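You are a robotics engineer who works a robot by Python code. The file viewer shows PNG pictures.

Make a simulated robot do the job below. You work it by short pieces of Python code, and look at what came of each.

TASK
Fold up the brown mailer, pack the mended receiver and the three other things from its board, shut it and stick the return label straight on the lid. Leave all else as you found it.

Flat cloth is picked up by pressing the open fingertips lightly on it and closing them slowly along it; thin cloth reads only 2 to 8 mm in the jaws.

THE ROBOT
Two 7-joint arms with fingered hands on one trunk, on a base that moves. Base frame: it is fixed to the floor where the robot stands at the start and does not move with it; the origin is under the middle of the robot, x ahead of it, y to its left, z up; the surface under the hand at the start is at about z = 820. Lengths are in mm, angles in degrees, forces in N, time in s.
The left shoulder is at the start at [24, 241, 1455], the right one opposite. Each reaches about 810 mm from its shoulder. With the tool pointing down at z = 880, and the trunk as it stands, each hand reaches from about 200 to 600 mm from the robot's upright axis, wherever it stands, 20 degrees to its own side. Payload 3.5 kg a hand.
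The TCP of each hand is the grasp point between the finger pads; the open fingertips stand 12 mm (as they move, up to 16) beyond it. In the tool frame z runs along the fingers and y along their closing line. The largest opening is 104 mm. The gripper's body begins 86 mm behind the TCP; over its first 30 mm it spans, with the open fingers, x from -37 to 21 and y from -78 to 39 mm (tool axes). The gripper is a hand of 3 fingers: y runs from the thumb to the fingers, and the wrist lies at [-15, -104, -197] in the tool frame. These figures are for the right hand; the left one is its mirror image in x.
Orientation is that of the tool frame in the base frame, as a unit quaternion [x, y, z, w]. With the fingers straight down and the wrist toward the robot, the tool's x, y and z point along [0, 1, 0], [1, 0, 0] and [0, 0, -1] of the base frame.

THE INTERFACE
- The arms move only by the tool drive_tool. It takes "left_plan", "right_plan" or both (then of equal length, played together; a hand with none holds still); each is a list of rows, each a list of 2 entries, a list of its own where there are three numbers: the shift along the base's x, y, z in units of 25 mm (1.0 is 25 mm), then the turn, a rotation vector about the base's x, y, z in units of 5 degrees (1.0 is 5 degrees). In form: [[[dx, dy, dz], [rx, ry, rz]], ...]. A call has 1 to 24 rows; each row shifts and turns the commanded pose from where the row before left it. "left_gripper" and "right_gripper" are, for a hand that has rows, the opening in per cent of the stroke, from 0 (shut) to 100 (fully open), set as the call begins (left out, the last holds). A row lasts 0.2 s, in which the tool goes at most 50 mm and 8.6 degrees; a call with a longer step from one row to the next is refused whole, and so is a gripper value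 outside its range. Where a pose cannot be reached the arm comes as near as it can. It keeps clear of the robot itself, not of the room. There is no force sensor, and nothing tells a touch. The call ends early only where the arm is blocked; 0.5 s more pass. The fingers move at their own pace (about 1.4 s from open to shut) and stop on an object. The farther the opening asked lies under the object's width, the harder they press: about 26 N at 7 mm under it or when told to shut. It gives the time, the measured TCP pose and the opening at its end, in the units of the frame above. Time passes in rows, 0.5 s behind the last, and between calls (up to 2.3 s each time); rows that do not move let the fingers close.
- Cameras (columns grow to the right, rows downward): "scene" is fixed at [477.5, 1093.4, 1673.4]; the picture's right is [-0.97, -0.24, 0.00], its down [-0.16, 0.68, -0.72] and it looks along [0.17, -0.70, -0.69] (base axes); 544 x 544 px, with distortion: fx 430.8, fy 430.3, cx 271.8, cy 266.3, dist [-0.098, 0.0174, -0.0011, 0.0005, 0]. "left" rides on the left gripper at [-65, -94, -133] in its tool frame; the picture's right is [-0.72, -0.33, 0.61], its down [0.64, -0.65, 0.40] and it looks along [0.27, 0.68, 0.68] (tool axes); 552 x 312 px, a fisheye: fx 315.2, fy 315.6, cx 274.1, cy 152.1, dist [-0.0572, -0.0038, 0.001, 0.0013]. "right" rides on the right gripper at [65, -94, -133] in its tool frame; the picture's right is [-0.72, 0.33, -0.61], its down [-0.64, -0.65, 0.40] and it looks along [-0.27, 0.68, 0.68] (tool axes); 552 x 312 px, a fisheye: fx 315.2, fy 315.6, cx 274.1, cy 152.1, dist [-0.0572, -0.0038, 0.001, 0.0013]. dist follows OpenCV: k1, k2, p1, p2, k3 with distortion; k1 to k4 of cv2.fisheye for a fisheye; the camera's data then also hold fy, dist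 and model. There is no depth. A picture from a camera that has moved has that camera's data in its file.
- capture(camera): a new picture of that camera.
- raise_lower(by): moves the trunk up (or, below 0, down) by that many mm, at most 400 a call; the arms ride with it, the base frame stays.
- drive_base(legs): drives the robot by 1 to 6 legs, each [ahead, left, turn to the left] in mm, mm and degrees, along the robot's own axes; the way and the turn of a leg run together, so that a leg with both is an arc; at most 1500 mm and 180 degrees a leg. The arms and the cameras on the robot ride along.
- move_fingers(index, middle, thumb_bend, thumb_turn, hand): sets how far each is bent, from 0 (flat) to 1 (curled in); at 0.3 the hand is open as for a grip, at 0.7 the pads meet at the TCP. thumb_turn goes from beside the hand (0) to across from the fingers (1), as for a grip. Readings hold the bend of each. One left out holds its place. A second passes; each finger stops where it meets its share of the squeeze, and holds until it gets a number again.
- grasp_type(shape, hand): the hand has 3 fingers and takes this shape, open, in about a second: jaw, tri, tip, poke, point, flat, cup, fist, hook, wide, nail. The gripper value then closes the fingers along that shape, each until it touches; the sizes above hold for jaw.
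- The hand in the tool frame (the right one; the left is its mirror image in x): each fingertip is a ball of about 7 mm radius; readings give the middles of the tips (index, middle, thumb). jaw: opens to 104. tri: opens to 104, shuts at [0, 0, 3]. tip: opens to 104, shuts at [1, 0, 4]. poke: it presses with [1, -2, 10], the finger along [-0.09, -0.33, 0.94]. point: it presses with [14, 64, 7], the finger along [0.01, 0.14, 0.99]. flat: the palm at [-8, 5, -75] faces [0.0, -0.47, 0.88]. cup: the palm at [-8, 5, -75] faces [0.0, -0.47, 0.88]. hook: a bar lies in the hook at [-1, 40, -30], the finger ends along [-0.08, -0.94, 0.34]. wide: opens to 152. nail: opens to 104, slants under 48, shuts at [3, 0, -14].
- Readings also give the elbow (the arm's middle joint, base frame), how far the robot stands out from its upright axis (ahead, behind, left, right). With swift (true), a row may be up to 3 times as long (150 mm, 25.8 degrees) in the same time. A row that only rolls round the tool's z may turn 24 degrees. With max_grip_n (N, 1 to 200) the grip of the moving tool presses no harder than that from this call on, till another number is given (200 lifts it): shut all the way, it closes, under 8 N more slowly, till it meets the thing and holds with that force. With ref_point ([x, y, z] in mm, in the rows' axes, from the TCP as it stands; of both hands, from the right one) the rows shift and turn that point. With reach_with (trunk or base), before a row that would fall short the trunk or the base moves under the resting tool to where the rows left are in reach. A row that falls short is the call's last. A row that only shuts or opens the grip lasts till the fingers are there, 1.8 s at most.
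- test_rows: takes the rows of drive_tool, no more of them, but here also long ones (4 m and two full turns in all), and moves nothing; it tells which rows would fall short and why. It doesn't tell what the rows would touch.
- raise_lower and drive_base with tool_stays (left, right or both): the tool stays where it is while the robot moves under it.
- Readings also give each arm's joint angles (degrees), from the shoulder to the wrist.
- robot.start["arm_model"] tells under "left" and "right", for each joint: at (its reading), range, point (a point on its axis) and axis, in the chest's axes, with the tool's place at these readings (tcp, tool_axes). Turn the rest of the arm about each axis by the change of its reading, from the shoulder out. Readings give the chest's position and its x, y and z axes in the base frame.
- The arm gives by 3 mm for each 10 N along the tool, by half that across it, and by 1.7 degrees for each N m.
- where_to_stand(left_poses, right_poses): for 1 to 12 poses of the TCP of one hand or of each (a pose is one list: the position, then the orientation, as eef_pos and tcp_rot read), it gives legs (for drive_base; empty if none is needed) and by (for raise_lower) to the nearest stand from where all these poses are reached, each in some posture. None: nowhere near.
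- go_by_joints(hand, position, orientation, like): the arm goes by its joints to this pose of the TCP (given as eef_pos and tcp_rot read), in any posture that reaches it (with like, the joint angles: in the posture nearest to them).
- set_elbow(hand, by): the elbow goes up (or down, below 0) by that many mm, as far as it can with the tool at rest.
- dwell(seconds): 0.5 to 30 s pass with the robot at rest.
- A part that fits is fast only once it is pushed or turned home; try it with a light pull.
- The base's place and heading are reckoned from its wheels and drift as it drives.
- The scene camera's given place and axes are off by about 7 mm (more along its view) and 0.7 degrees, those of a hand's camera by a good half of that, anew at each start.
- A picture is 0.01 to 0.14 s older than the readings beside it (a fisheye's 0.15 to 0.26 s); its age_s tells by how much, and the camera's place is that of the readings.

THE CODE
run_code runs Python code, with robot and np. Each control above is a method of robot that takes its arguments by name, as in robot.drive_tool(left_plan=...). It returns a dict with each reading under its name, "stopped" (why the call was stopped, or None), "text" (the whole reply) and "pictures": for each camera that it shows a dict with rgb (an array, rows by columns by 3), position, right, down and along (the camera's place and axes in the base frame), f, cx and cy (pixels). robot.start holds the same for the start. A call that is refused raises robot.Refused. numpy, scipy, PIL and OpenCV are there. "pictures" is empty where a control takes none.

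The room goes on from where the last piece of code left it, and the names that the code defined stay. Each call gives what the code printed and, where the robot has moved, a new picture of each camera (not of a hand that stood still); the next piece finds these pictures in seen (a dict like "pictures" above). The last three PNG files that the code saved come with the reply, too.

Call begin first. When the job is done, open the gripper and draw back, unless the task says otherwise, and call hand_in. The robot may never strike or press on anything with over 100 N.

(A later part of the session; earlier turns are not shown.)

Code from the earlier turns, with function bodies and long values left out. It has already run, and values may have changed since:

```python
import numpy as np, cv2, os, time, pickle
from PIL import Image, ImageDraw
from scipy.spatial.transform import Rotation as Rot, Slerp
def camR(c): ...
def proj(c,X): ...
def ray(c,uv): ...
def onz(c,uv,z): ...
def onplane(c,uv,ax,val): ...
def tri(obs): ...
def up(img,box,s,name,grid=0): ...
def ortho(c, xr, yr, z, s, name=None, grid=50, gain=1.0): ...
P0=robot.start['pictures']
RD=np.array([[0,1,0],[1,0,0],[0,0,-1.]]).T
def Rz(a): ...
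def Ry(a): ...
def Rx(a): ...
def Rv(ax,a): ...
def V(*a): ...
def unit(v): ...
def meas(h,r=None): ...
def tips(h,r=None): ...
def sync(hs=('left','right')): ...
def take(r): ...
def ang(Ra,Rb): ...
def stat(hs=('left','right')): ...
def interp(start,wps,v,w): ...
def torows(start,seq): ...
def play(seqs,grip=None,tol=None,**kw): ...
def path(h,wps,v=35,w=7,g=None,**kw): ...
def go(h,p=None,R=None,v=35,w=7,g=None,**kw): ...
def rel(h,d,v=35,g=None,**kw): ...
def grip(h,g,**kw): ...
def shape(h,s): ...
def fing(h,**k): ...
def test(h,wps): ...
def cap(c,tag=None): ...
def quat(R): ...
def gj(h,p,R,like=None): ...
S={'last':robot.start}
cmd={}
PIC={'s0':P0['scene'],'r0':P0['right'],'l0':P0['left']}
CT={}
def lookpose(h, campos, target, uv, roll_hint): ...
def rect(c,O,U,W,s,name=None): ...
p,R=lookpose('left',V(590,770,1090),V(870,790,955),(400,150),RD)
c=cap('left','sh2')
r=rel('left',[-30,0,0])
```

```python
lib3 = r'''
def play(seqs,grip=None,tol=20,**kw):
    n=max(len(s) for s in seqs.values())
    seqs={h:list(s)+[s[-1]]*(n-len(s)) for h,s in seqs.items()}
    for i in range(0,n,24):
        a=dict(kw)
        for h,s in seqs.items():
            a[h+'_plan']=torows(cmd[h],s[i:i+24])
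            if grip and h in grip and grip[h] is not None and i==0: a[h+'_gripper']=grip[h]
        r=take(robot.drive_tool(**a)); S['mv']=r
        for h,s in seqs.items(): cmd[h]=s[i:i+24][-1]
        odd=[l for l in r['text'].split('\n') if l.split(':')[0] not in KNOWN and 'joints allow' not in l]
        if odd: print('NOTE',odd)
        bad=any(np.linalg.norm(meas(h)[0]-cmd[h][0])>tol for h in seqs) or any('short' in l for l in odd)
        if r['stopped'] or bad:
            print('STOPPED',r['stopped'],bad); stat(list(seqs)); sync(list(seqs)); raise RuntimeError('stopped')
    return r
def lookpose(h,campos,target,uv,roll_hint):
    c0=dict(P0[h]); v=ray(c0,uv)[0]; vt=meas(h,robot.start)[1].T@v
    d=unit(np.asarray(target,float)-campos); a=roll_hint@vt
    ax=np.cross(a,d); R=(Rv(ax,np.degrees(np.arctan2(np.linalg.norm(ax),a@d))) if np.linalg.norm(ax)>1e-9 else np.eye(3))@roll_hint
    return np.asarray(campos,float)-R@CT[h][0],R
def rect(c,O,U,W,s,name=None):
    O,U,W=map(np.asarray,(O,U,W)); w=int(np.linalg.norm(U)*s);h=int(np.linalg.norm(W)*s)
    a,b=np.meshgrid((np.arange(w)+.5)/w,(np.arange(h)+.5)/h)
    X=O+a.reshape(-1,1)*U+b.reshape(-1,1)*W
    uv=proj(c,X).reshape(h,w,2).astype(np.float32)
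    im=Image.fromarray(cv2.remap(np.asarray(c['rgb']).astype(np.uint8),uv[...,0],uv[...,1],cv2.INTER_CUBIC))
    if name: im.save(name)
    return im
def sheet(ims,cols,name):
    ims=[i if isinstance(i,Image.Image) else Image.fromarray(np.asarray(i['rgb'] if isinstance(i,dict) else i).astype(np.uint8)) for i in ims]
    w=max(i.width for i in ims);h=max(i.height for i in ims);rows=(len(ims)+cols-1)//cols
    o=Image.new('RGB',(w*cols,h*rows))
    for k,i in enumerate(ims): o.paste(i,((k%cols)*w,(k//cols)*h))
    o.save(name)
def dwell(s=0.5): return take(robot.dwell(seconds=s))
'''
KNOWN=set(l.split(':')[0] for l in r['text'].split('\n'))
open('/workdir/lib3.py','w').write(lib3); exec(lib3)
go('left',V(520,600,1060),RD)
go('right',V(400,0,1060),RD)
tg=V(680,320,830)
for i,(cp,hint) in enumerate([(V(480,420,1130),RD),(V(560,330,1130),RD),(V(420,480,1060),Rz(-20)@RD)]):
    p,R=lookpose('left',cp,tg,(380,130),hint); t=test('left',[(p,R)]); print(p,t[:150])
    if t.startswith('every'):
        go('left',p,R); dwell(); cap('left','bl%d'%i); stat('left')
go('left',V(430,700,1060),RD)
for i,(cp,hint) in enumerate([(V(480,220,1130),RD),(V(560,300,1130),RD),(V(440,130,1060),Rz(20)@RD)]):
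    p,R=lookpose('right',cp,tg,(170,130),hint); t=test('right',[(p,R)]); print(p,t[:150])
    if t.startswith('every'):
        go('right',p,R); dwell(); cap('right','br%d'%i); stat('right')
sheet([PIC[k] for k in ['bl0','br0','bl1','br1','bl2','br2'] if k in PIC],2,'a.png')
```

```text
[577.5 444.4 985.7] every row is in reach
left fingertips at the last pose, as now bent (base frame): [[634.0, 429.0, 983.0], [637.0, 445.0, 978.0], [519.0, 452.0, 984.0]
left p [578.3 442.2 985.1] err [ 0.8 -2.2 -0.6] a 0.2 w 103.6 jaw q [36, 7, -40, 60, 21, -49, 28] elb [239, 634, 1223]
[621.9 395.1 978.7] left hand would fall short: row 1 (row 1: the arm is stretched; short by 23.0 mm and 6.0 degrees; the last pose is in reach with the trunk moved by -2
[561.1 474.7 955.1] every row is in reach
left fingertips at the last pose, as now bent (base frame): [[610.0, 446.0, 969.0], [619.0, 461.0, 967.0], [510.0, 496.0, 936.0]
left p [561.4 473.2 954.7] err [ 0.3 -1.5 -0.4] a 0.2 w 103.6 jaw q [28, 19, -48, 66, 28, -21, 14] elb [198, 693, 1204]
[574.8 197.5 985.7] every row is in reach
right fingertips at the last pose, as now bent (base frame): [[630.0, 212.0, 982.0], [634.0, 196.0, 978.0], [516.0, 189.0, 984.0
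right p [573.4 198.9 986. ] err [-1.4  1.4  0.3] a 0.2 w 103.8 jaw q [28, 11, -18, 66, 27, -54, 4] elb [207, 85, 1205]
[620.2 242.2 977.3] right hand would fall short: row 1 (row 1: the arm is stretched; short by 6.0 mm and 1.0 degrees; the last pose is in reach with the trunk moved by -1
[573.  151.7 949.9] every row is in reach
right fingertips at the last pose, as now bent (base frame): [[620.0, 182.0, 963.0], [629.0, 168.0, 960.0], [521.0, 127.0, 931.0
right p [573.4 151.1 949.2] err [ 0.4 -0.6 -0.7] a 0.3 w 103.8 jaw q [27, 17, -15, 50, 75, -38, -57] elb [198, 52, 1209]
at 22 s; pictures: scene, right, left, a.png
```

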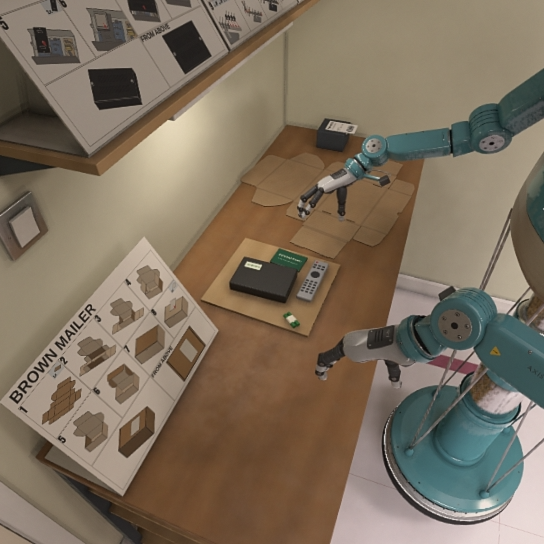

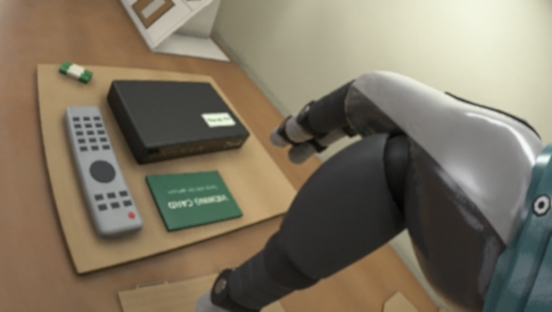

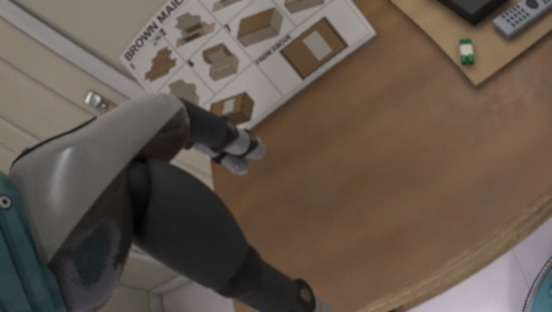

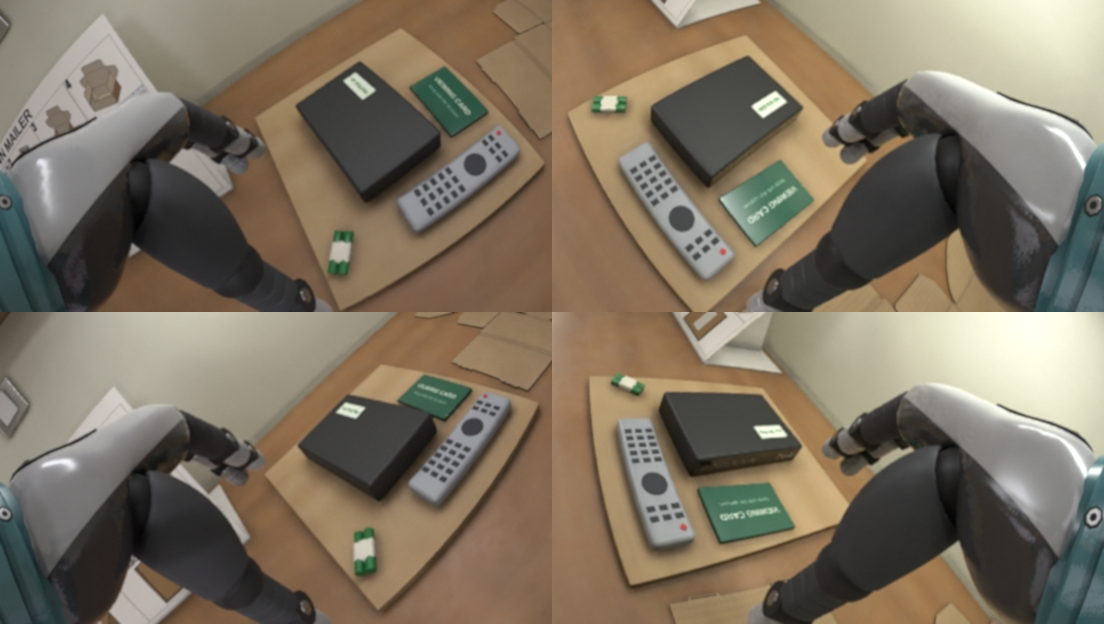

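```python
sheet([up(PIC['bl0'],(250,10,552,312),3,None,20),up(PIC['br0'],(0,10,302,312),3,None,20)],2,'a.png')
sheet([up(PIC['bl2'],(250,10,552,312),3,None,20),up(PIC['br2'],(0,10,302,312),3,None,20)],2,'b.png')
```

```text
at 22 s; pictures: a.png, b.png
```

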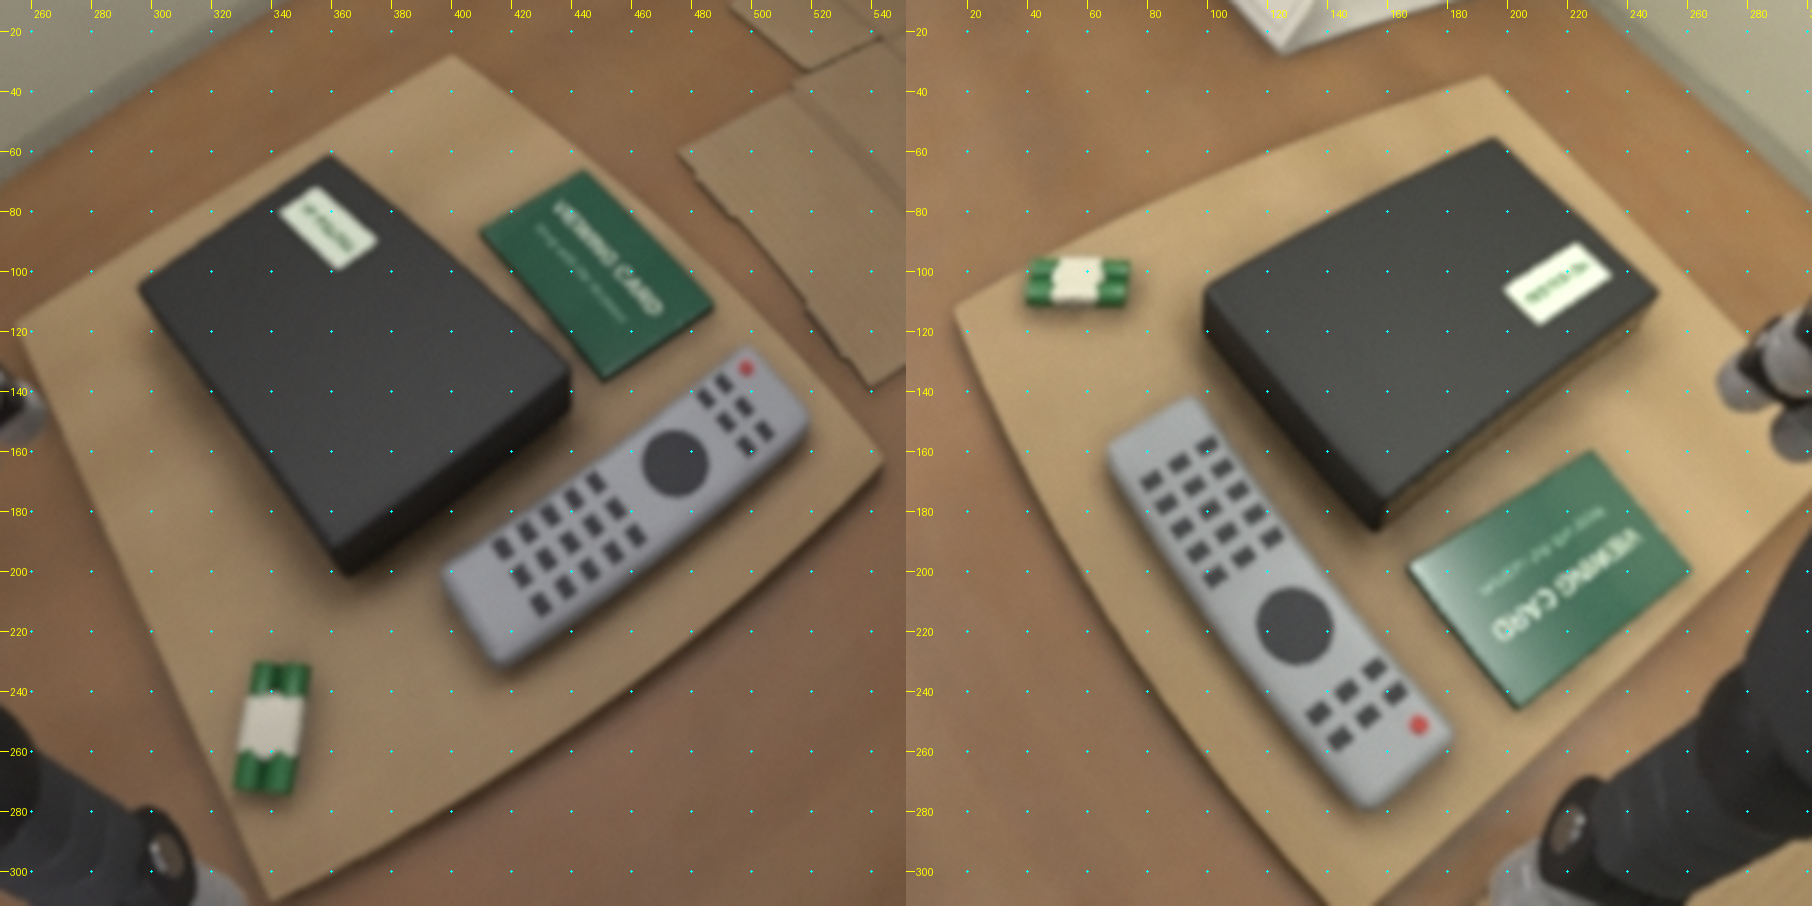

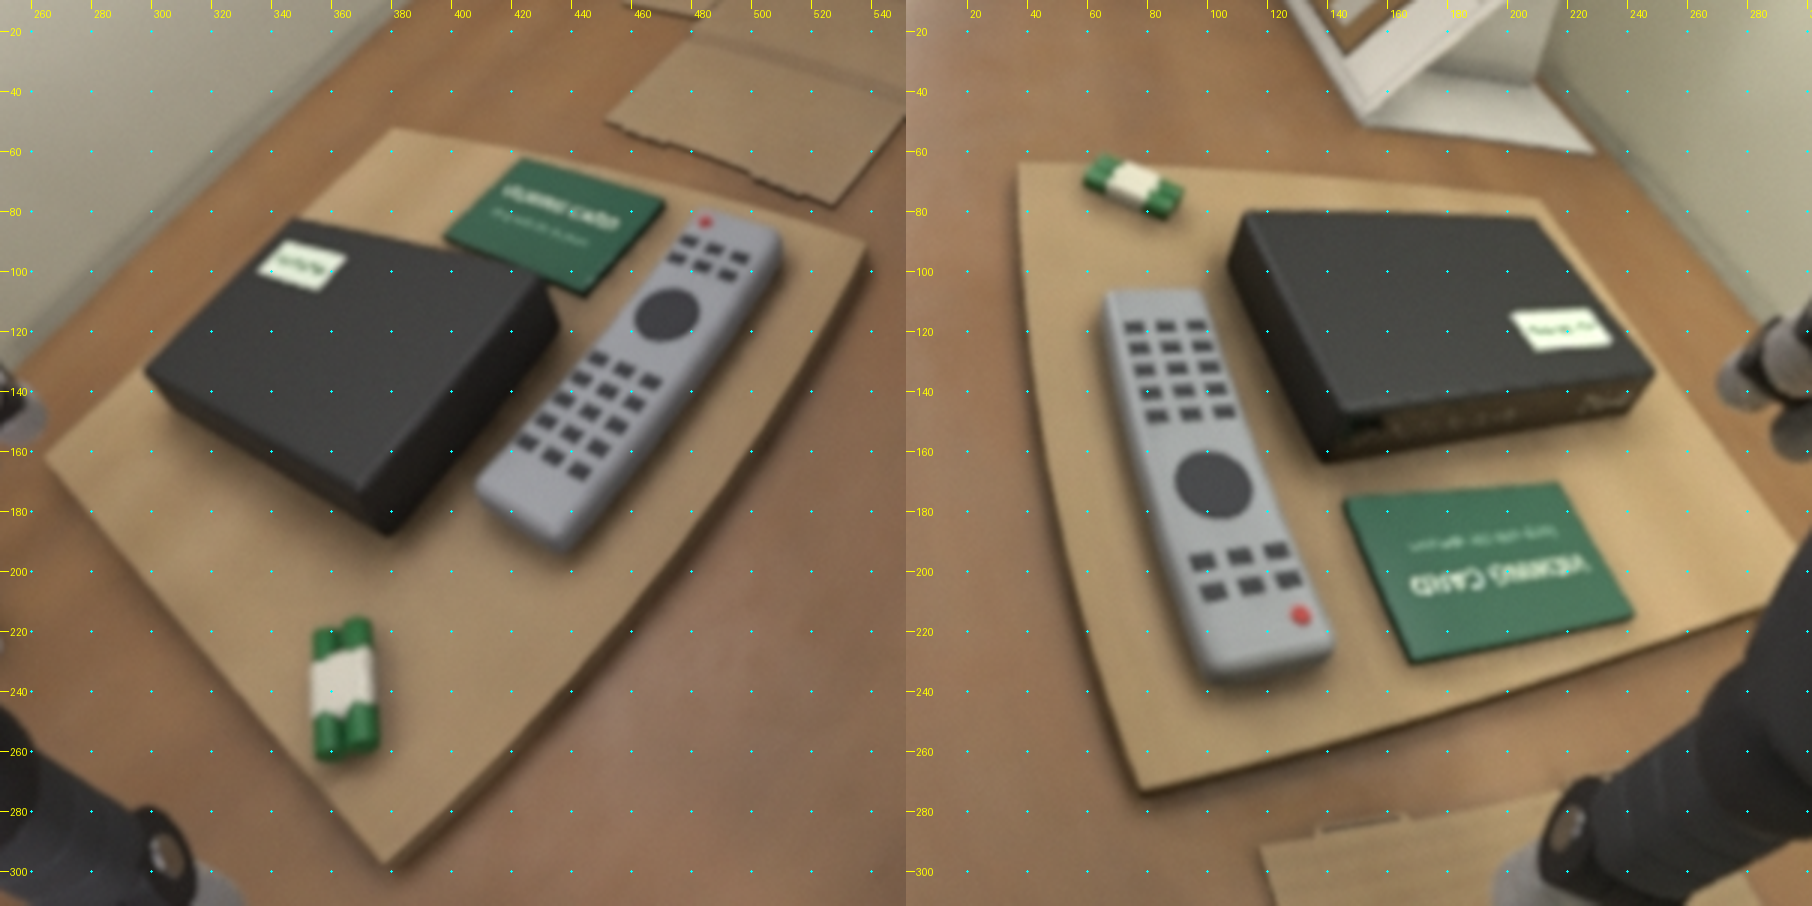

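```python
raw={'red':[(746,368),(1418,725),(706,222),(1301,615)],'circ':[(675,463),(1295,626),(667,315),(1213,485)],
'k1':[(540,605),(1152,481),(579,471),(1134,327)],'k2':[(502,548),(1207,445),(527,442),(1197,325)],
'cA':[(605,378),(1408,567),(585,292),(1345,498)],'cB':[(713,305),(1518,708),(666,203),(1413,660)],'cC':[(583,170),(1693,571),(522,157),(1634,614)],'cD':[(481,231),(1590,450),(444,235),(1560,483)],
'rNL':[(338,547),(1206,291),(357,488),(1246,213)],'rNR':[(570,370),(1383,497),(546,279),(1342,411)],'rFR':[(330,154),(1659,291),(294,218),(1655,371)],'rFL':[(138,288),(1494,137),(145,370),(1535,217)],
'stk':[(328,228),(1557,283),(302,265),(1561,329)],'bat':[(273,725),(1078,280),(344,682),(1132,183)],
'bNL':[(272,902),(955,311),(385,863),(1018,163)],'bNR':[(883,458),None,(866,243),(1143,790)],'bFR':[(452,54),None,(391,128),None],'bFL':[(17,322),(1488,75),(45,457),(1539,199)],
'sfF':[(678,152),None,(606,118),None],'sfN':[(870,386),None,(832,204),(1259,846)]}
OBS={}
for k,l in raw.items():
    OBS[k]=[]
    for tag,xy in zip(['bl0','br0','bl2','br2'],l):
        if xy is None: continue
        OBS[k].append((tag,((250+xy[0]/3-.5) if tag[1]=='l' else (xy[0]-906)/3-.5,10+xy[1]/3-.5)))
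    print(k,*tri([(PIC[t],uv) for t,uv in OBS[k]]))
play({'left':interp(cmd['left'],[(V(420,640,1080),RD)],35,7),'right':interp(cmd['right'],[(V(420,110,1080),RD)],35,7)})
r=take(robot.drive_base(legs=[[-20,-360,0]])); sync(); print(r['robot x, y, heading'],r['stopped'])
```

```text
red [564.9 230.3 842.3] [0.9, 2.4, 3.7, 2.1]
circ [561.8 280.1 843.1] [1.2, 2.2, 3.9, 2.9]
k1 [560.7 349.4 845.5] [1.7, 2.0, 3.8, 3.5]
k2 [584.4 345.3 845.9] [1.4, 1.8, 3.4, 3.0]
cA [608.1 267.6 834.1] [0.3, 1.6, 2.9, 1.6]
cB [596.1 208.4 830.6] [0.7, 2.1, 3.2, 1.5]
cC [684.  187.8 833.1] [1.1, 1.5, 3.3, 1.2]
cD [695.9 247.  834.8] [0.8, 1.2, 2.4, 1.1]
rNL [618.8 387.  860.6] [1.3, 1.4, 3.9, 2.5]
rNR [609.6 285.5 856.9] [0.6, 0.4, 1.4, 1.7]
rFR [761.8 269.5 859.9] [1.1, 0.2, 2.1, 1.1]
rFL [769.9 372.1 861.9] [0.9, 0.5, 1.1, 0.7]
stk [727.5 300.2 861.3] [0.7, 0.3, 2.3, 1.4]
bat [590.4 438.3 842.4] [2.7, 1.2, 3.3, 4.7]
bNL [543.4 472.5 833.4] [2.9, 1.9, 4.1, 4.9]
bNR [501.9 208.2 824.5] [1.2, 4.0, 4.5]
bFR [784.  168.9 839.7] [1.6, 1.6]
bFL [832.9 421.6 835.8] [1.6, 1.1, 1.5, 2.1]
sfF [655.9 148.7 831.6] [0.3, 0.3]
sfN [524.4 182.6 819.6] [0.7, 3.8, 3.7]
[1.7, 17.2, -0.4] None
at 27 s; pictures: scene, right, left
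```

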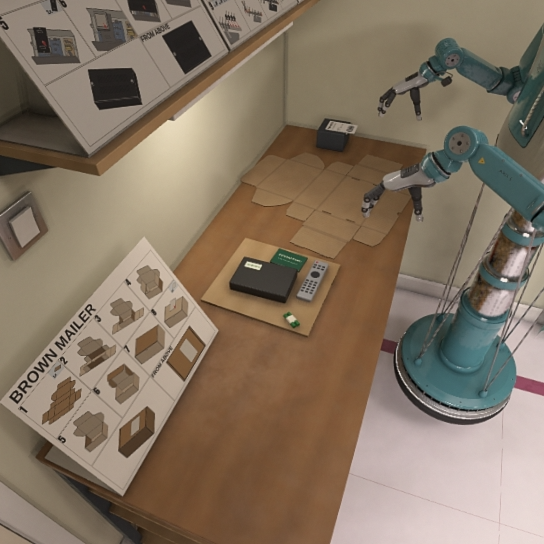

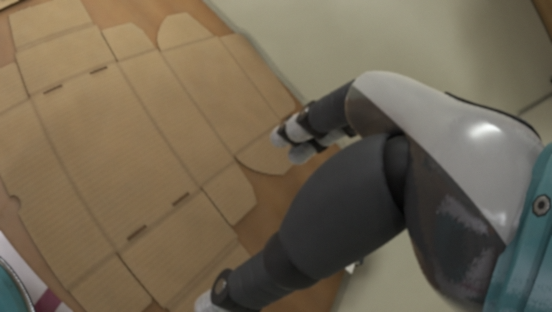

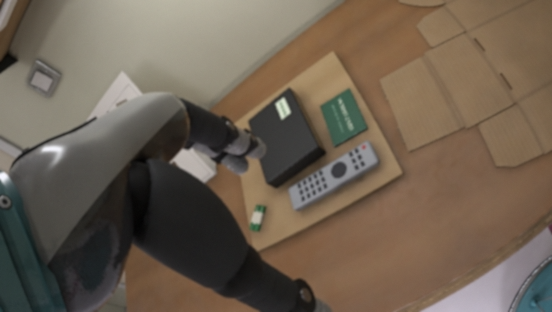

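```python
def view(h,tag,cp,tg,uv,hint):
    p,R=lookpose(h,np.asarray(cp,float),tg,uv,hint); t=test(h,[(p,R)])
    lo=min((p+R@V(0,60,10))[2],(p+R@V(0,-60,10))[2])
    if t.startswith('every') and lo>S.get('zmin',860):
        go(h,p,R); dwell(); cap(h,tag); stat(h); return True
    print(tag,p,'lo',lo,t[:160]); return False
tg=V(500,-110,825)
view('right','cr0',(400,-170,1150),tg,(170,140),RD)
view('right','cr1',(330,-260,1040),V(470,-60,825),(150,130),Rz(35)@RD)
view('right','cr2',(300,-60,1030),V(460,-150,825),(170,150),Rz(-10)@RD)
view('right','cr3',(480,-120,1130),V(540,-90,825),(150,150),Rz(40)@RD)
view('right','cr4',(250,-150,1000),V(420,-100,825),(170,130),Rz(10)@RD)
go('right',V(380,-330,1080),RD)
view('left','cl0',(400,0,1150),tg,(380,140),RD)
view('left','cl1',(350,100,1040),V(490,-100,825),(400,130),Rz(-45)@RD)
view('left','cl2',(320,-20,1030),V(500,-20,825),(380,150),Rz(-10)@RD)
view('left','cl3',(470,0,1130),V(540,-70,825),(400,150),Rz(-50)@RD)
view('left','cl4',(300,150,1000),V(470,60,825),(380,130),Rz(-20)@RD)
go('left',V(400,250,1080),RD)
sheet([PIC[k] for k in ['cr0','cr1','cr2','cr3','cr4','cl0','cl1','cl2','cl3','cl4'] if k in PIC],3,'a.png')
```

```text
right p [ 454.6 -204.5  987.6] err [ 0.6  0.9 -0.8] a 0.5 w 103.8 jaw q [19, 18, -16, 85, 27, -77, 10] elb [141, -311, 1188]
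right p [ 451.9 -215.4  923.2] err [-0.5 -0.7 -1.6] a 0.2 w 103.8 jaw q [12, 23, -13, 66, 76, -48, -62] elb [107, -339, 1187]
right p [ 382.3 -173.3  924.3] err [ 1.2 -1.9  0.6] a 0.4 w 103.8 jaw q [-8, 1, -21, 95, -40, -58, 46] elb [4, -220, 1156]
right p [ 562.8 -149.4  979.8] err [-1.3  0.8 -0.8] a 0.1 w 103.8 jaw q [51, 3, -36, 32, 33, -59, -26] elb [271, -228, 1281]
right p [ 371.5 -185.4  881. ] err [-2.  -1.4 -1.1] a 0.2 w 103.8 jaw q [-10, 18, -19, 89, 8, -27, 11] elb [-8, -309, 1165]
left p [458.3  12.6 985.5] err [-0.8 -0.6  0.7] a 0.1 w 103.6 jaw q [30, 4, -42, 72, 24, -66, 33] elb [194, 256, 1202]
left p [480.8  51.4 933.8] err [0.3 1.4 0.6] a 0.2 w 103.6 jaw q [30, 18, -58, 65, 57, -21, -21] elb [184, 329, 1208]
left p [439.8  41.  918.5] err [-1.3 -0.6  0.2] a 0.2 w 103.6 jaw q [29, 11, -74, 75, -15, -60, 74] elb [178, 283, 1195]
cl3 [568.7   0.3 984.4] lo 961.6885165335927 left hand would fall short: row 1 (row 1: the arm is stretched; short by 19.0 mm and 6.0 degrees; the last pose is in reach with the trunk moved by -150.0 mm; w
left p [433.6 158.7 887.7] err [-0.5  0.8  1.2] a 0.2 w 103.6 jaw q [26, 34, -74, 77, -16, -22, 76] elb [151, 401, 1219]
at 55 s; pictures: scene, right, left, a.png
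```

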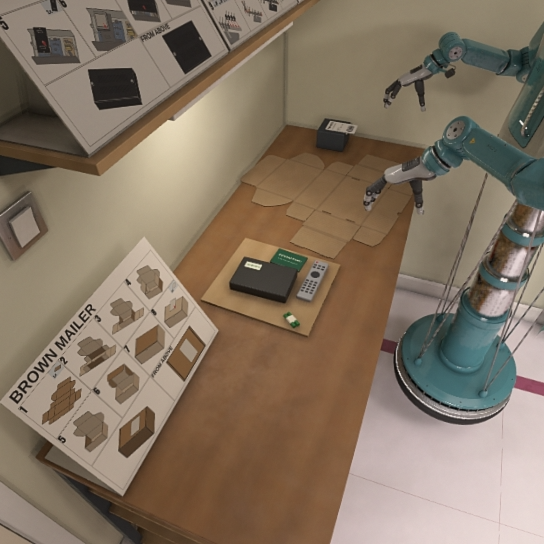

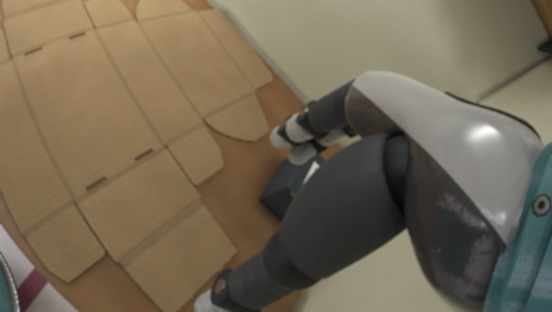

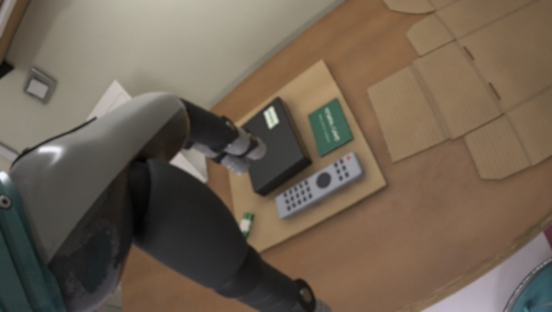

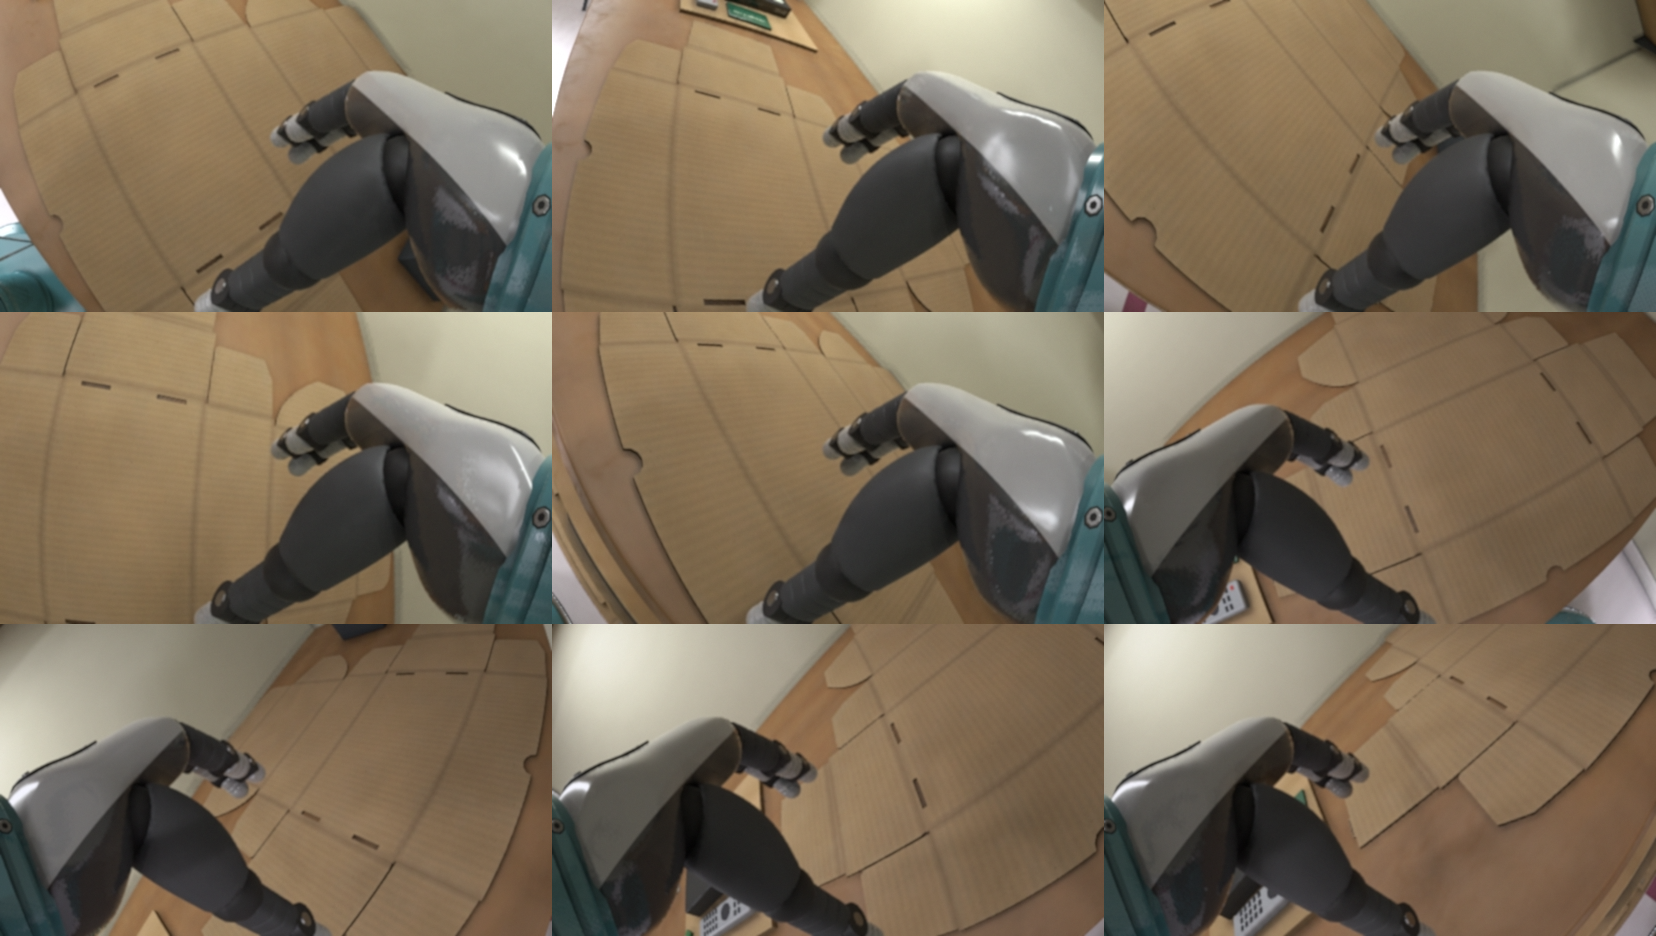

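```python
cap('left','cl5');cap('right','cr5')
tags=['cr0','cr1','cr2','cr3','cr4','cr5','cl0','cl1','cl2','cl4','cl5']
ims=[ortho(PIC[t],(300,720),(-330,100),825,1.0,None,50) for t in tags]
for t,i in zip(tags,ims): ImageDraw.Draw(i).text((200,200),t,fill=(255,255,255))
sheet(ims,4,'a.png')
```

```text
at 55 s; pictures: a.png
```

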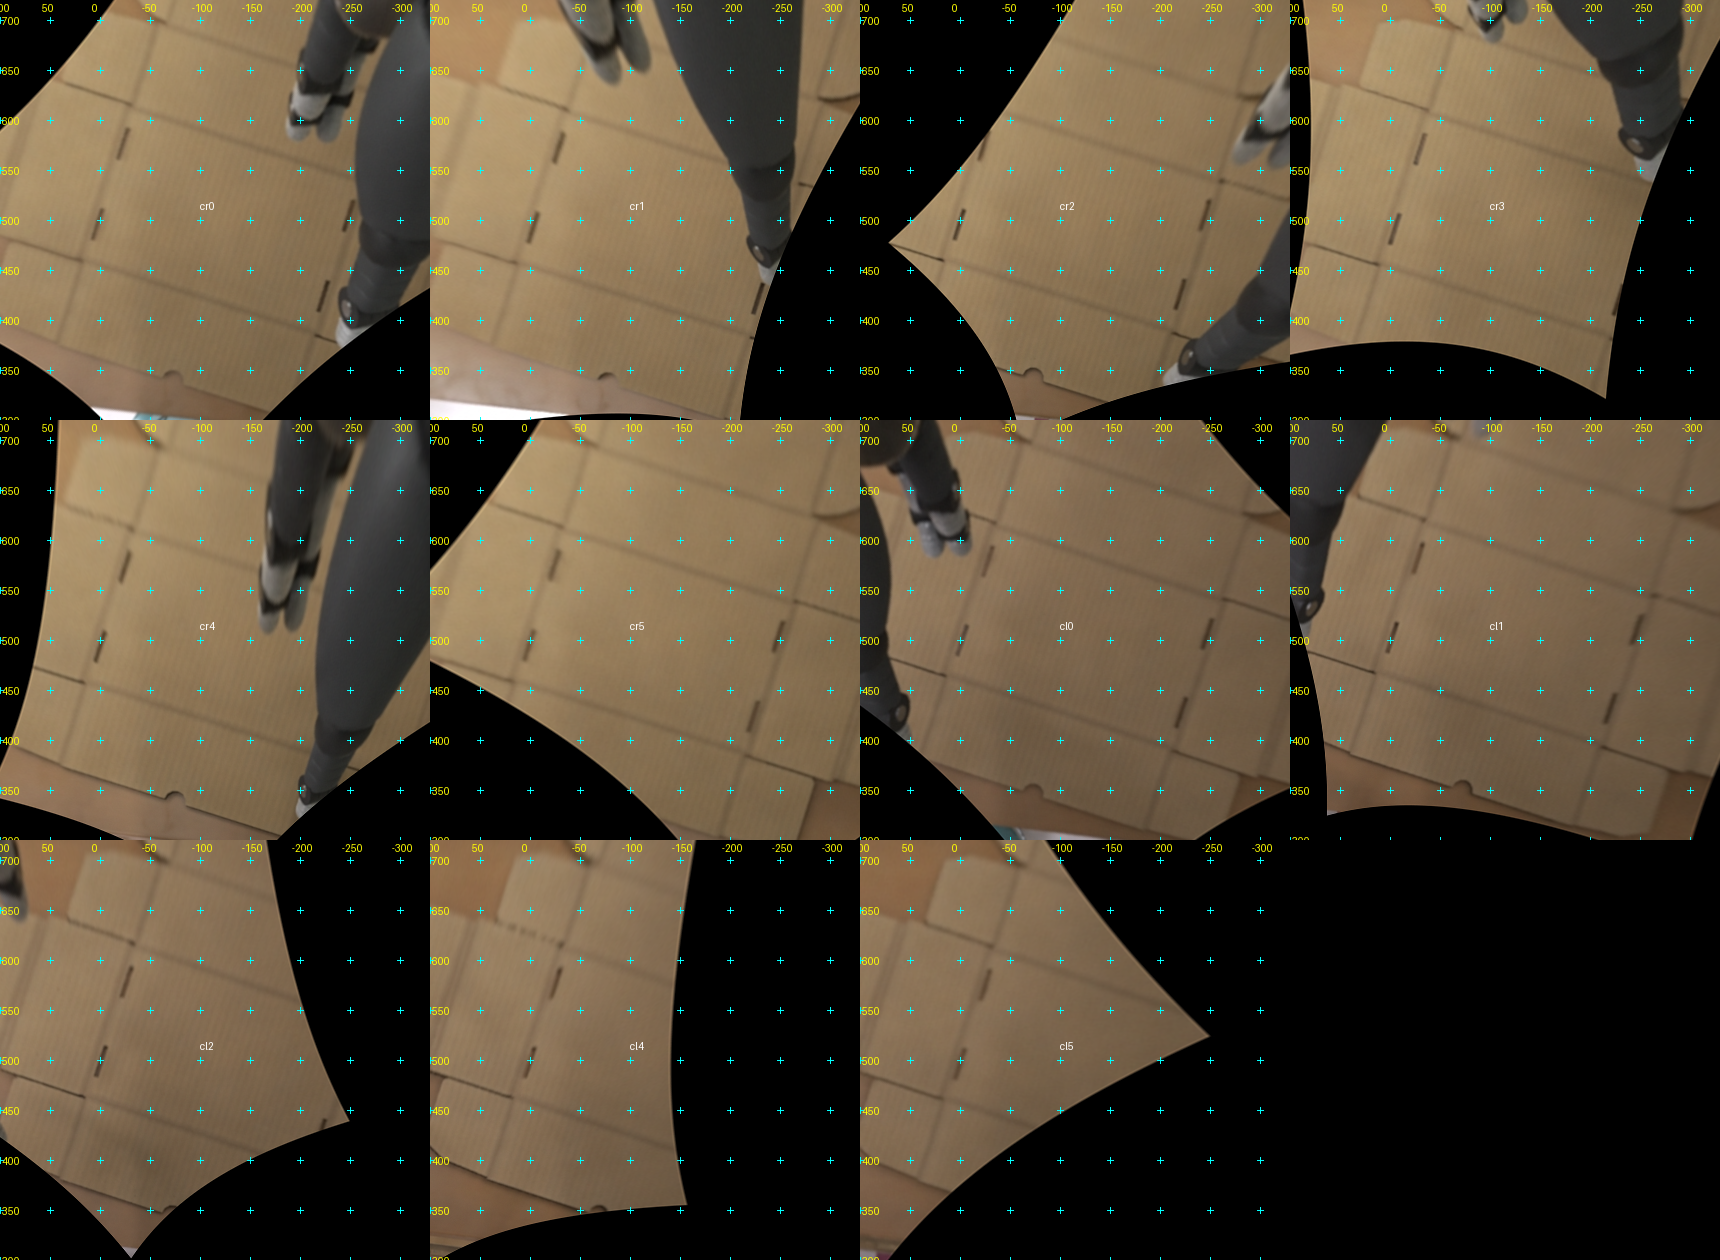

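```python
from scipy.optimize import least_squares
from scipy import ndimage as ndi
def patch(c,ctr,half,z=825,s=2):
    im=np.asarray(ortho(c,(ctr[0]-half,ctr[0]+half),(ctr[1]-half,ctr[1]+half),z,s,None,0)).astype(np.float32)
    g=im.mean(2); bad=(im.max(2)<30)|((im[...,0]-im[...,2])<8)
    return g,bad
def hp(g): return ndi.gaussian_filter(g,2.0)/ (ndi.gaussian_filter(g,14)+1e-3)-1
feats={'sLF':(577,-24),'sLN':(496,2),'sRF':(505,-248),'sRN':(424,-223),'bLN':(460,16),'bLF':(616,-33),'bRN':(383,-221),'bRF':(540,-268),'notch':(345,-73)}
refs={'sLF':'cr3','sLN':'cr3','sRF':'cl0','sRN':'cl0','bLN':'cr0','bLF':'cr0','bRN':'cl0','bRF':'cl0','notch':'cr0'}
OB2={}
for k,ctr in feats.items():
    g,_=patch(PIC[refs[k]],ctr,19); T=hp(patch(PIC[refs[k]],ctr,29)[0])[20:-20,20:-20]; OB2[k]=[]; out=[]
    for t in tags:
        g,bad=patch(PIC[t],ctr,29)
        if bad[14:-14,14:-14].mean()>0.02: continue
        m=cv2.matchTemplate(hp(g).astype(np.float32),T.astype(np.float32),cv2.TM_CCOEFF_NORMED)
        i,j=np.unravel_index(m.argmax(),m.shape)
        if m.max()<0.6 or min(i,j)==0 or max(i,j)==40: continue
        di=.5*(m[i-1,j]-m[i+1,j])/(m[i-1,j]-2*m[i,j]+m[i+1,j]); dj=.5*(m[i,j-1]-m[i,j+1])/(m[i,j-1]-2*m[i,j]+m[i,j+1])
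        X=V(ctr[0]-(i+di-20)/2,ctr[1]-(j+dj-20)/2,825)
        OB2[k].append((t,tuple(proj(PIC[t],X)[0]))); out.append('%s %.1f %.1f (%.2f)'%(t,X[0]-ctr[0],X[1]-ctr[1],m.max()))
    print(k,out)
for t in tags+['bl0','br0','bl2','br2']:
    c=PIC[t];p,R=c['tcp'];print(t,R.T@(c['position']-p),'%.2f'%ang(camR(c)@R,CT[c['hand']][1]),end=' | ')
```

```text
sLF ['cr0 6.1 6.6 (0.98)', 'cr1 0.6 1.4 (0.96)', 'cr3 -0.0 -0.0 (1.00)', 'cr4 1.7 5.0 (0.97)', 'cr5 3.7 5.5 (0.94)', 'cl0 3.9 3.1 (0.71)', 'cl2 7.6 3.2 (0.99)', 'cl4 6.2 4.1 (0.98)', 'cl5 4.3 4.5 (0.97)']
sLN ['cr0 4.9 7.0 (0.97)', 'cr1 1.4 1.5 (0.97)', 'cr2 4.1 5.5 (0.97)', 'cr3 0.0 -0.0 (1.00)', 'cr4 2.6 4.6 (0.98)', 'cr5 3.8 5.4 (0.95)', 'cl0 8.9 2.5 (0.99)', 'cl2 8.2 3.6 (0.98)', 'cl4 7.3 4.6 (0.98)', 'cl5 5.0 4.8 (0.96)']
sRF ['cr2 -0.9 2.1 (0.99)', 'cr5 -2.8 -1.1 (0.98)', 'cl0 -0.0 -0.0 (1.00)', 'cl1 4.1 0.5 (0.98)']
sRN ['cr0 -3.3 -1.8 (0.76)', 'cr2 -2.0 0.9 (0.98)', 'cr5 -3.8 -2.4 (0.97)', 'cl0 -0.0 0.0 (1.00)', 'cl1 3.8 0.8 (0.99)']
bLN ['cr0 -0.0 0.0 (1.00)', 'cr1 -2.8 -5.5 (0.98)', 'cr2 0.5 -2.4 (0.64)', 'cr3 -4.0 -6.9 (0.96)', 'cr4 -2.0 -2.5 (0.94)', 'cl0 4.9 -4.0 (0.93)', 'cl1 7.9 -3.5 (0.91)', 'cl2 3.9 -2.6 (0.91)', 'cl4 3.0 -0.9 (0.93)', 'cl5 1.5 -1.4 (0.95)']
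bLF ['cr0 -0.0 0.0 (1.00)', 'cr1 -4.5 -5.5 (0.97)', 'cr3 -5.4 -6.7 (0.98)', 'cr4 -3.7 -1.7 (0.93)', 'cr5 -2.1 -0.9 (0.98)', 'cl0 1.6 -4.8 (0.95)', 'cl1 4.9 -4.1 (0.97)', 'cl2 1.5 -3.2 (0.96)', 'cl4 -0.2 -1.7 (0.86)', 'cl5 -1.9 -1.4 (0.98)']
bRN ['cr5 -4.4 -3.2 (0.97)', 'cl0 0.0 -0.0 (1.00)', 'cl1 4.4 1.4 (0.97)']
bRF ['cr2 -1.2 3.3 (0.91)', 'cr5 -2.3 -1.1 (0.98)', 'cl0 0.0 -0.0 (1.00)', 'cl1 4.1 0.5 (0.93)']
notch ['cr0 -0.0 0.0 (1.00)', 'cr1 -1.7 -5.1 (0.90)', 'cr2 2.9 -0.5 (0.92)', 'cr4 -0.5 -2.3 (0.93)', 'cl0 6.4 -0.5 (0.88)']
cr0 [  65.7  -96.5 -133. ] 0.16 | cr1 [  64.7  -93.9 -134.8] 0.13 | cr2 [  65.2  -95.9 -132.3] 0.19 | cr3 [  62.8  -95.1 -132. ] 0.18 | cr4 [  65.7  -94.6 -133.7] 0.11 | cr5 [  63.3  -94.7 -132.5] 0.09 | cl0 [ -65.9  -94.9 -131.1] 0.17 | cl1 [ -66.1  -93.6 -131.5] 0.16 | cl2 [ -64.3  -94.2 -133.6] 0.27 | cl4 [ -66.2  -94.9 -133.4] 0.26 | cl5 [ -67.6  -94.5 -132.8] 0.25 | bl0 [ -66.1  -94.6 -131.1] 0.26 | br0 [  64.4  -95.9 -132.7] 0.11 | bl2 [ -66.2  -94.5 -133.3] 0.17 | br2 [  65.3  -95.  -134.2] 0.34 |
at 55 s; pictures: none, as the robot has not moved
```

```python
lib4 = r'''
def mkCN():
    CN={}
    for h,sx in (('right',1),('left',-1)):
        M=np.array([[-0.72,0.33*sx,-0.61*sx],[-0.64*sx,-0.65,0.40],[-0.27*sx,0.68,0.68]])
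        u,s,vt=np.linalg.svd(M); CN[h]=(V(65*sx,-94,-133),u@vt)
    return CN
def fixcam(c,d,e=None):
    # d: mount correction (3 mm in camera axes, 3 deg); e: view correction in base axes
    c0=c.get('raw',c); h=c0.get('hand')
    pos=np.asarray(c0['position'],float); M=camR(c0)
    if h:
        p,R=c0['tcp']; pos2=p+R@CM[h][0]; M2=CM[h][1]@R.T
        pos=(pos+pos2)/2; u,s,vt=np.linalg.svd(M+M2); M=u@vt
    pos=pos+M.T@d[:3]; M=Rot.from_rotvec(np.radians(d[3:6])).as_matrix()@M
    if e is not None: pos=pos+e[:3]; M=M@Rot.from_rotvec(np.radians(e[3:6])).as_matrix()
    o=dict(c0); o.update(position=pos,right=M[0],down=M[1],along=M[2],raw=c0); return o
'''
open('/workdir/lib4.py','w').write(lib4); exec(lib4)
CM={}
for h in('left','right'):
    L=[c for c in PIC.values() if c.get('hand')==h]
    u,s,vt=np.linalg.svd(sum(camR(c)@c['tcp'][1] for c in L))
    CM[h]=(np.mean([c['tcp'][1].T@(c['position']-c['tcp'][0]) for c in L],0),u@vt); print(h,CM[h][0],len(L))
OB2['sLF']=[o for o in OB2['sLF'] if o[0]!='cl0']; OB2['bLN']=[o for o in OB2['bLN'] if o[0]!='cr2']; OB2['sRN']=[o for o in OB2['sRN'] if o[0]!='cr0']
views=tags+['bl0','br0','bl2','br2']; k2=list(OB2); k3=[k for k in OBS if len(OBS[k])>=3]
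X3=[tri([(PIC[t],uv) for t,uv in OBS[k]])[0] for k in k3]
def unpack(x):
    return {'left':x[:6],'right':x[6:12]},x[12],x[13:13+6*len(views)].reshape(-1,6),x[13+6*len(views):][:2*len(k2)].reshape(-1,2),x[13+6*len(views)+2*len(k2):].reshape(-1,3)
def res(x):
    D,z,E,A,B=unpack(x); cs={t:fixcam(PIC[t],D[PIC[t]['hand']],E[i]) for i,t in enumerate(views)}; r=[]
    for k,a in zip(k2,A):
        zz=z-(1 if k[0]=='s' else 0)
        for t,uv in OB2[k]: r+=list((proj(cs[t],[a[0],a[1],zz])[0]-uv)/0.5)
    for k,b in zip(k3,B):
        for t,uv in OBS[k]: r+=list((proj(cs[t],b)[0]-uv)/(0.5 if k in('red','circ','k1','k2','stk') else 1.0))
    r+=list((E/V(.6,.6,.6,.1,.1,.1)).ravel())+list(x[:12]/np.tile(V(3,3,3,.4,.4,.4),2))
    return np.array(r)
x0=np.r_[np.zeros(12),825,np.zeros(6*len(views)),np.array([feats[k] for k in k2],float).ravel(),np.ravel(X3)]
sol=least_squares(res,x0,loss='soft_l1'); D,z,E,A,B=unpack(sol.x)
sd=np.sqrt(np.diag(np.linalg.inv(sol.jac.T@sol.jac)))
print('rms',np.sqrt(np.mean(sol.fun**2)),'z',z,sd[12]); print({h:np.round(d,2).tolist() for h,d in D.items()},np.round(sd[:12],2).tolist())
for k,a in zip(k2,A): print(k,a)
for k,b in zip(k3,B): print(k,b)
```

```text
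left [ -66.   -94.6 -132.3] 10
right [  64.6  -95.  -133.1] 9
rms 0.4133915482973237 z 824.1407581284046 1.2527858529879319
{'left': [1.94, -5.47, -1.4, 0.18, -0.25, 0.31], 'right': [4.17, -0.18, 4.72, 0.5, -0.41, -0.04]} [1.55, 1.5, 1.39, 0.2, 0.18, 0.15, 1.52, 1.34, 1.3, 0.18, 0.17, 0.15]
sLF [586.4 -26.9]
sLN [505.7  -0.7]
sRF [ 507.6 -257.3]
sRN [ 425.1 -232.6]
bLN [464.9   6.7]
bLF [619.1 -42.7]
bRN [ 383.4 -230.5]
bRF [ 542.4 -276.6]
notch [350.9 -80.7]
red [566.7 223.6 845.3]
circ [564.3 272.8 844.8]
k1 [564.2 341.9 845.3]
k2 [588.  337.7 845.5]
cA [610.5 260.3 835.6]
cB [597.6 201.9 833.8]
cC [685.2 181.  835.3]
cD [698.3 239.5 835.5]
rNL [623.6 379.8 858.6]
rNR [612.6 278.  857.8]
rFR [765.6 261.7 859.3]
rFL [776.5 364.9 858.9]
stk [731.5 292.4 860.5]
bat [595.8 432.  838.9]
bNL [548.3 467.1 829.6]
bNR [502.9 202.3 829. ]
bFL [842.4 415.3 830.5]
sfN [525.  177.2 824.4]
at 55 s; pictures: none, as the robot has not moved
```

```python
DC={h:D[h].copy() for h in D}; PT={k:V(a[0],a[1],z) for k,a in zip(k2,A)}; PT.update(dict(zip(k3,B)))
for i,t in enumerate(views): PIC[t]=fixcam(PIC[t],DC[PIC[t]['hand']],E[i])
DC['scene']=np.zeros(6)
def cap(c,tag=None):
    r=robot.capture(camera=c); take(r); pic=dict(r['pictures'][c])
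    if c!='scene' : pic['tcp']=meas(c); pic['hand']=c; pic['tips']=tips(c)
    pic=fixcam(pic,DC[c])
    if tag: PIC[tag]=pic
    return pic
def mark(c,pts,box,s,name=None,lines=(),rad=None,grid=0,gain=1.0):
    im=up(np.clip(np.asarray(c['rgb'])*float(gain),0,255),box,s,None,grid); d=ImageDraw.Draw(im); x0,y0=(box or (0,0))[:2]
    for X in pts:
        u=(proj(c,X)[0]-(x0,y0)+.5)*s; r=3 if rad is None else rad*c['f']/np.linalg.norm(X-c['position'])*s
        d.ellipse([u[0]-r,u[1]-r,u[0]+r,u[1]+r],outline=(255,0,0))
    for L in lines:
        L=np.asarray(L,float); Q=np.concatenate([np.linspace(L[i],L[i+1],12) for i in range(len(L)-1)])
        u=(proj(c,Q)-(x0,y0)+.5)*s; d.line([tuple(a) for a in u],fill=(0,255,0))
    if name: im.save(name)
    return im
cr=cap('right');cl=cap('left')
sheet([mark(cl,cl['tips'],(180,100,360,312),4,None,rad=7),mark(cr,cr['tips'],(180,100,360,312),4,None,rad=7)],2,'a.png')
up(PIC['s0'],(190,140,430,345),6,'b.png',20)
```

```text
at 55 s; pictures: a.png, b.png
```

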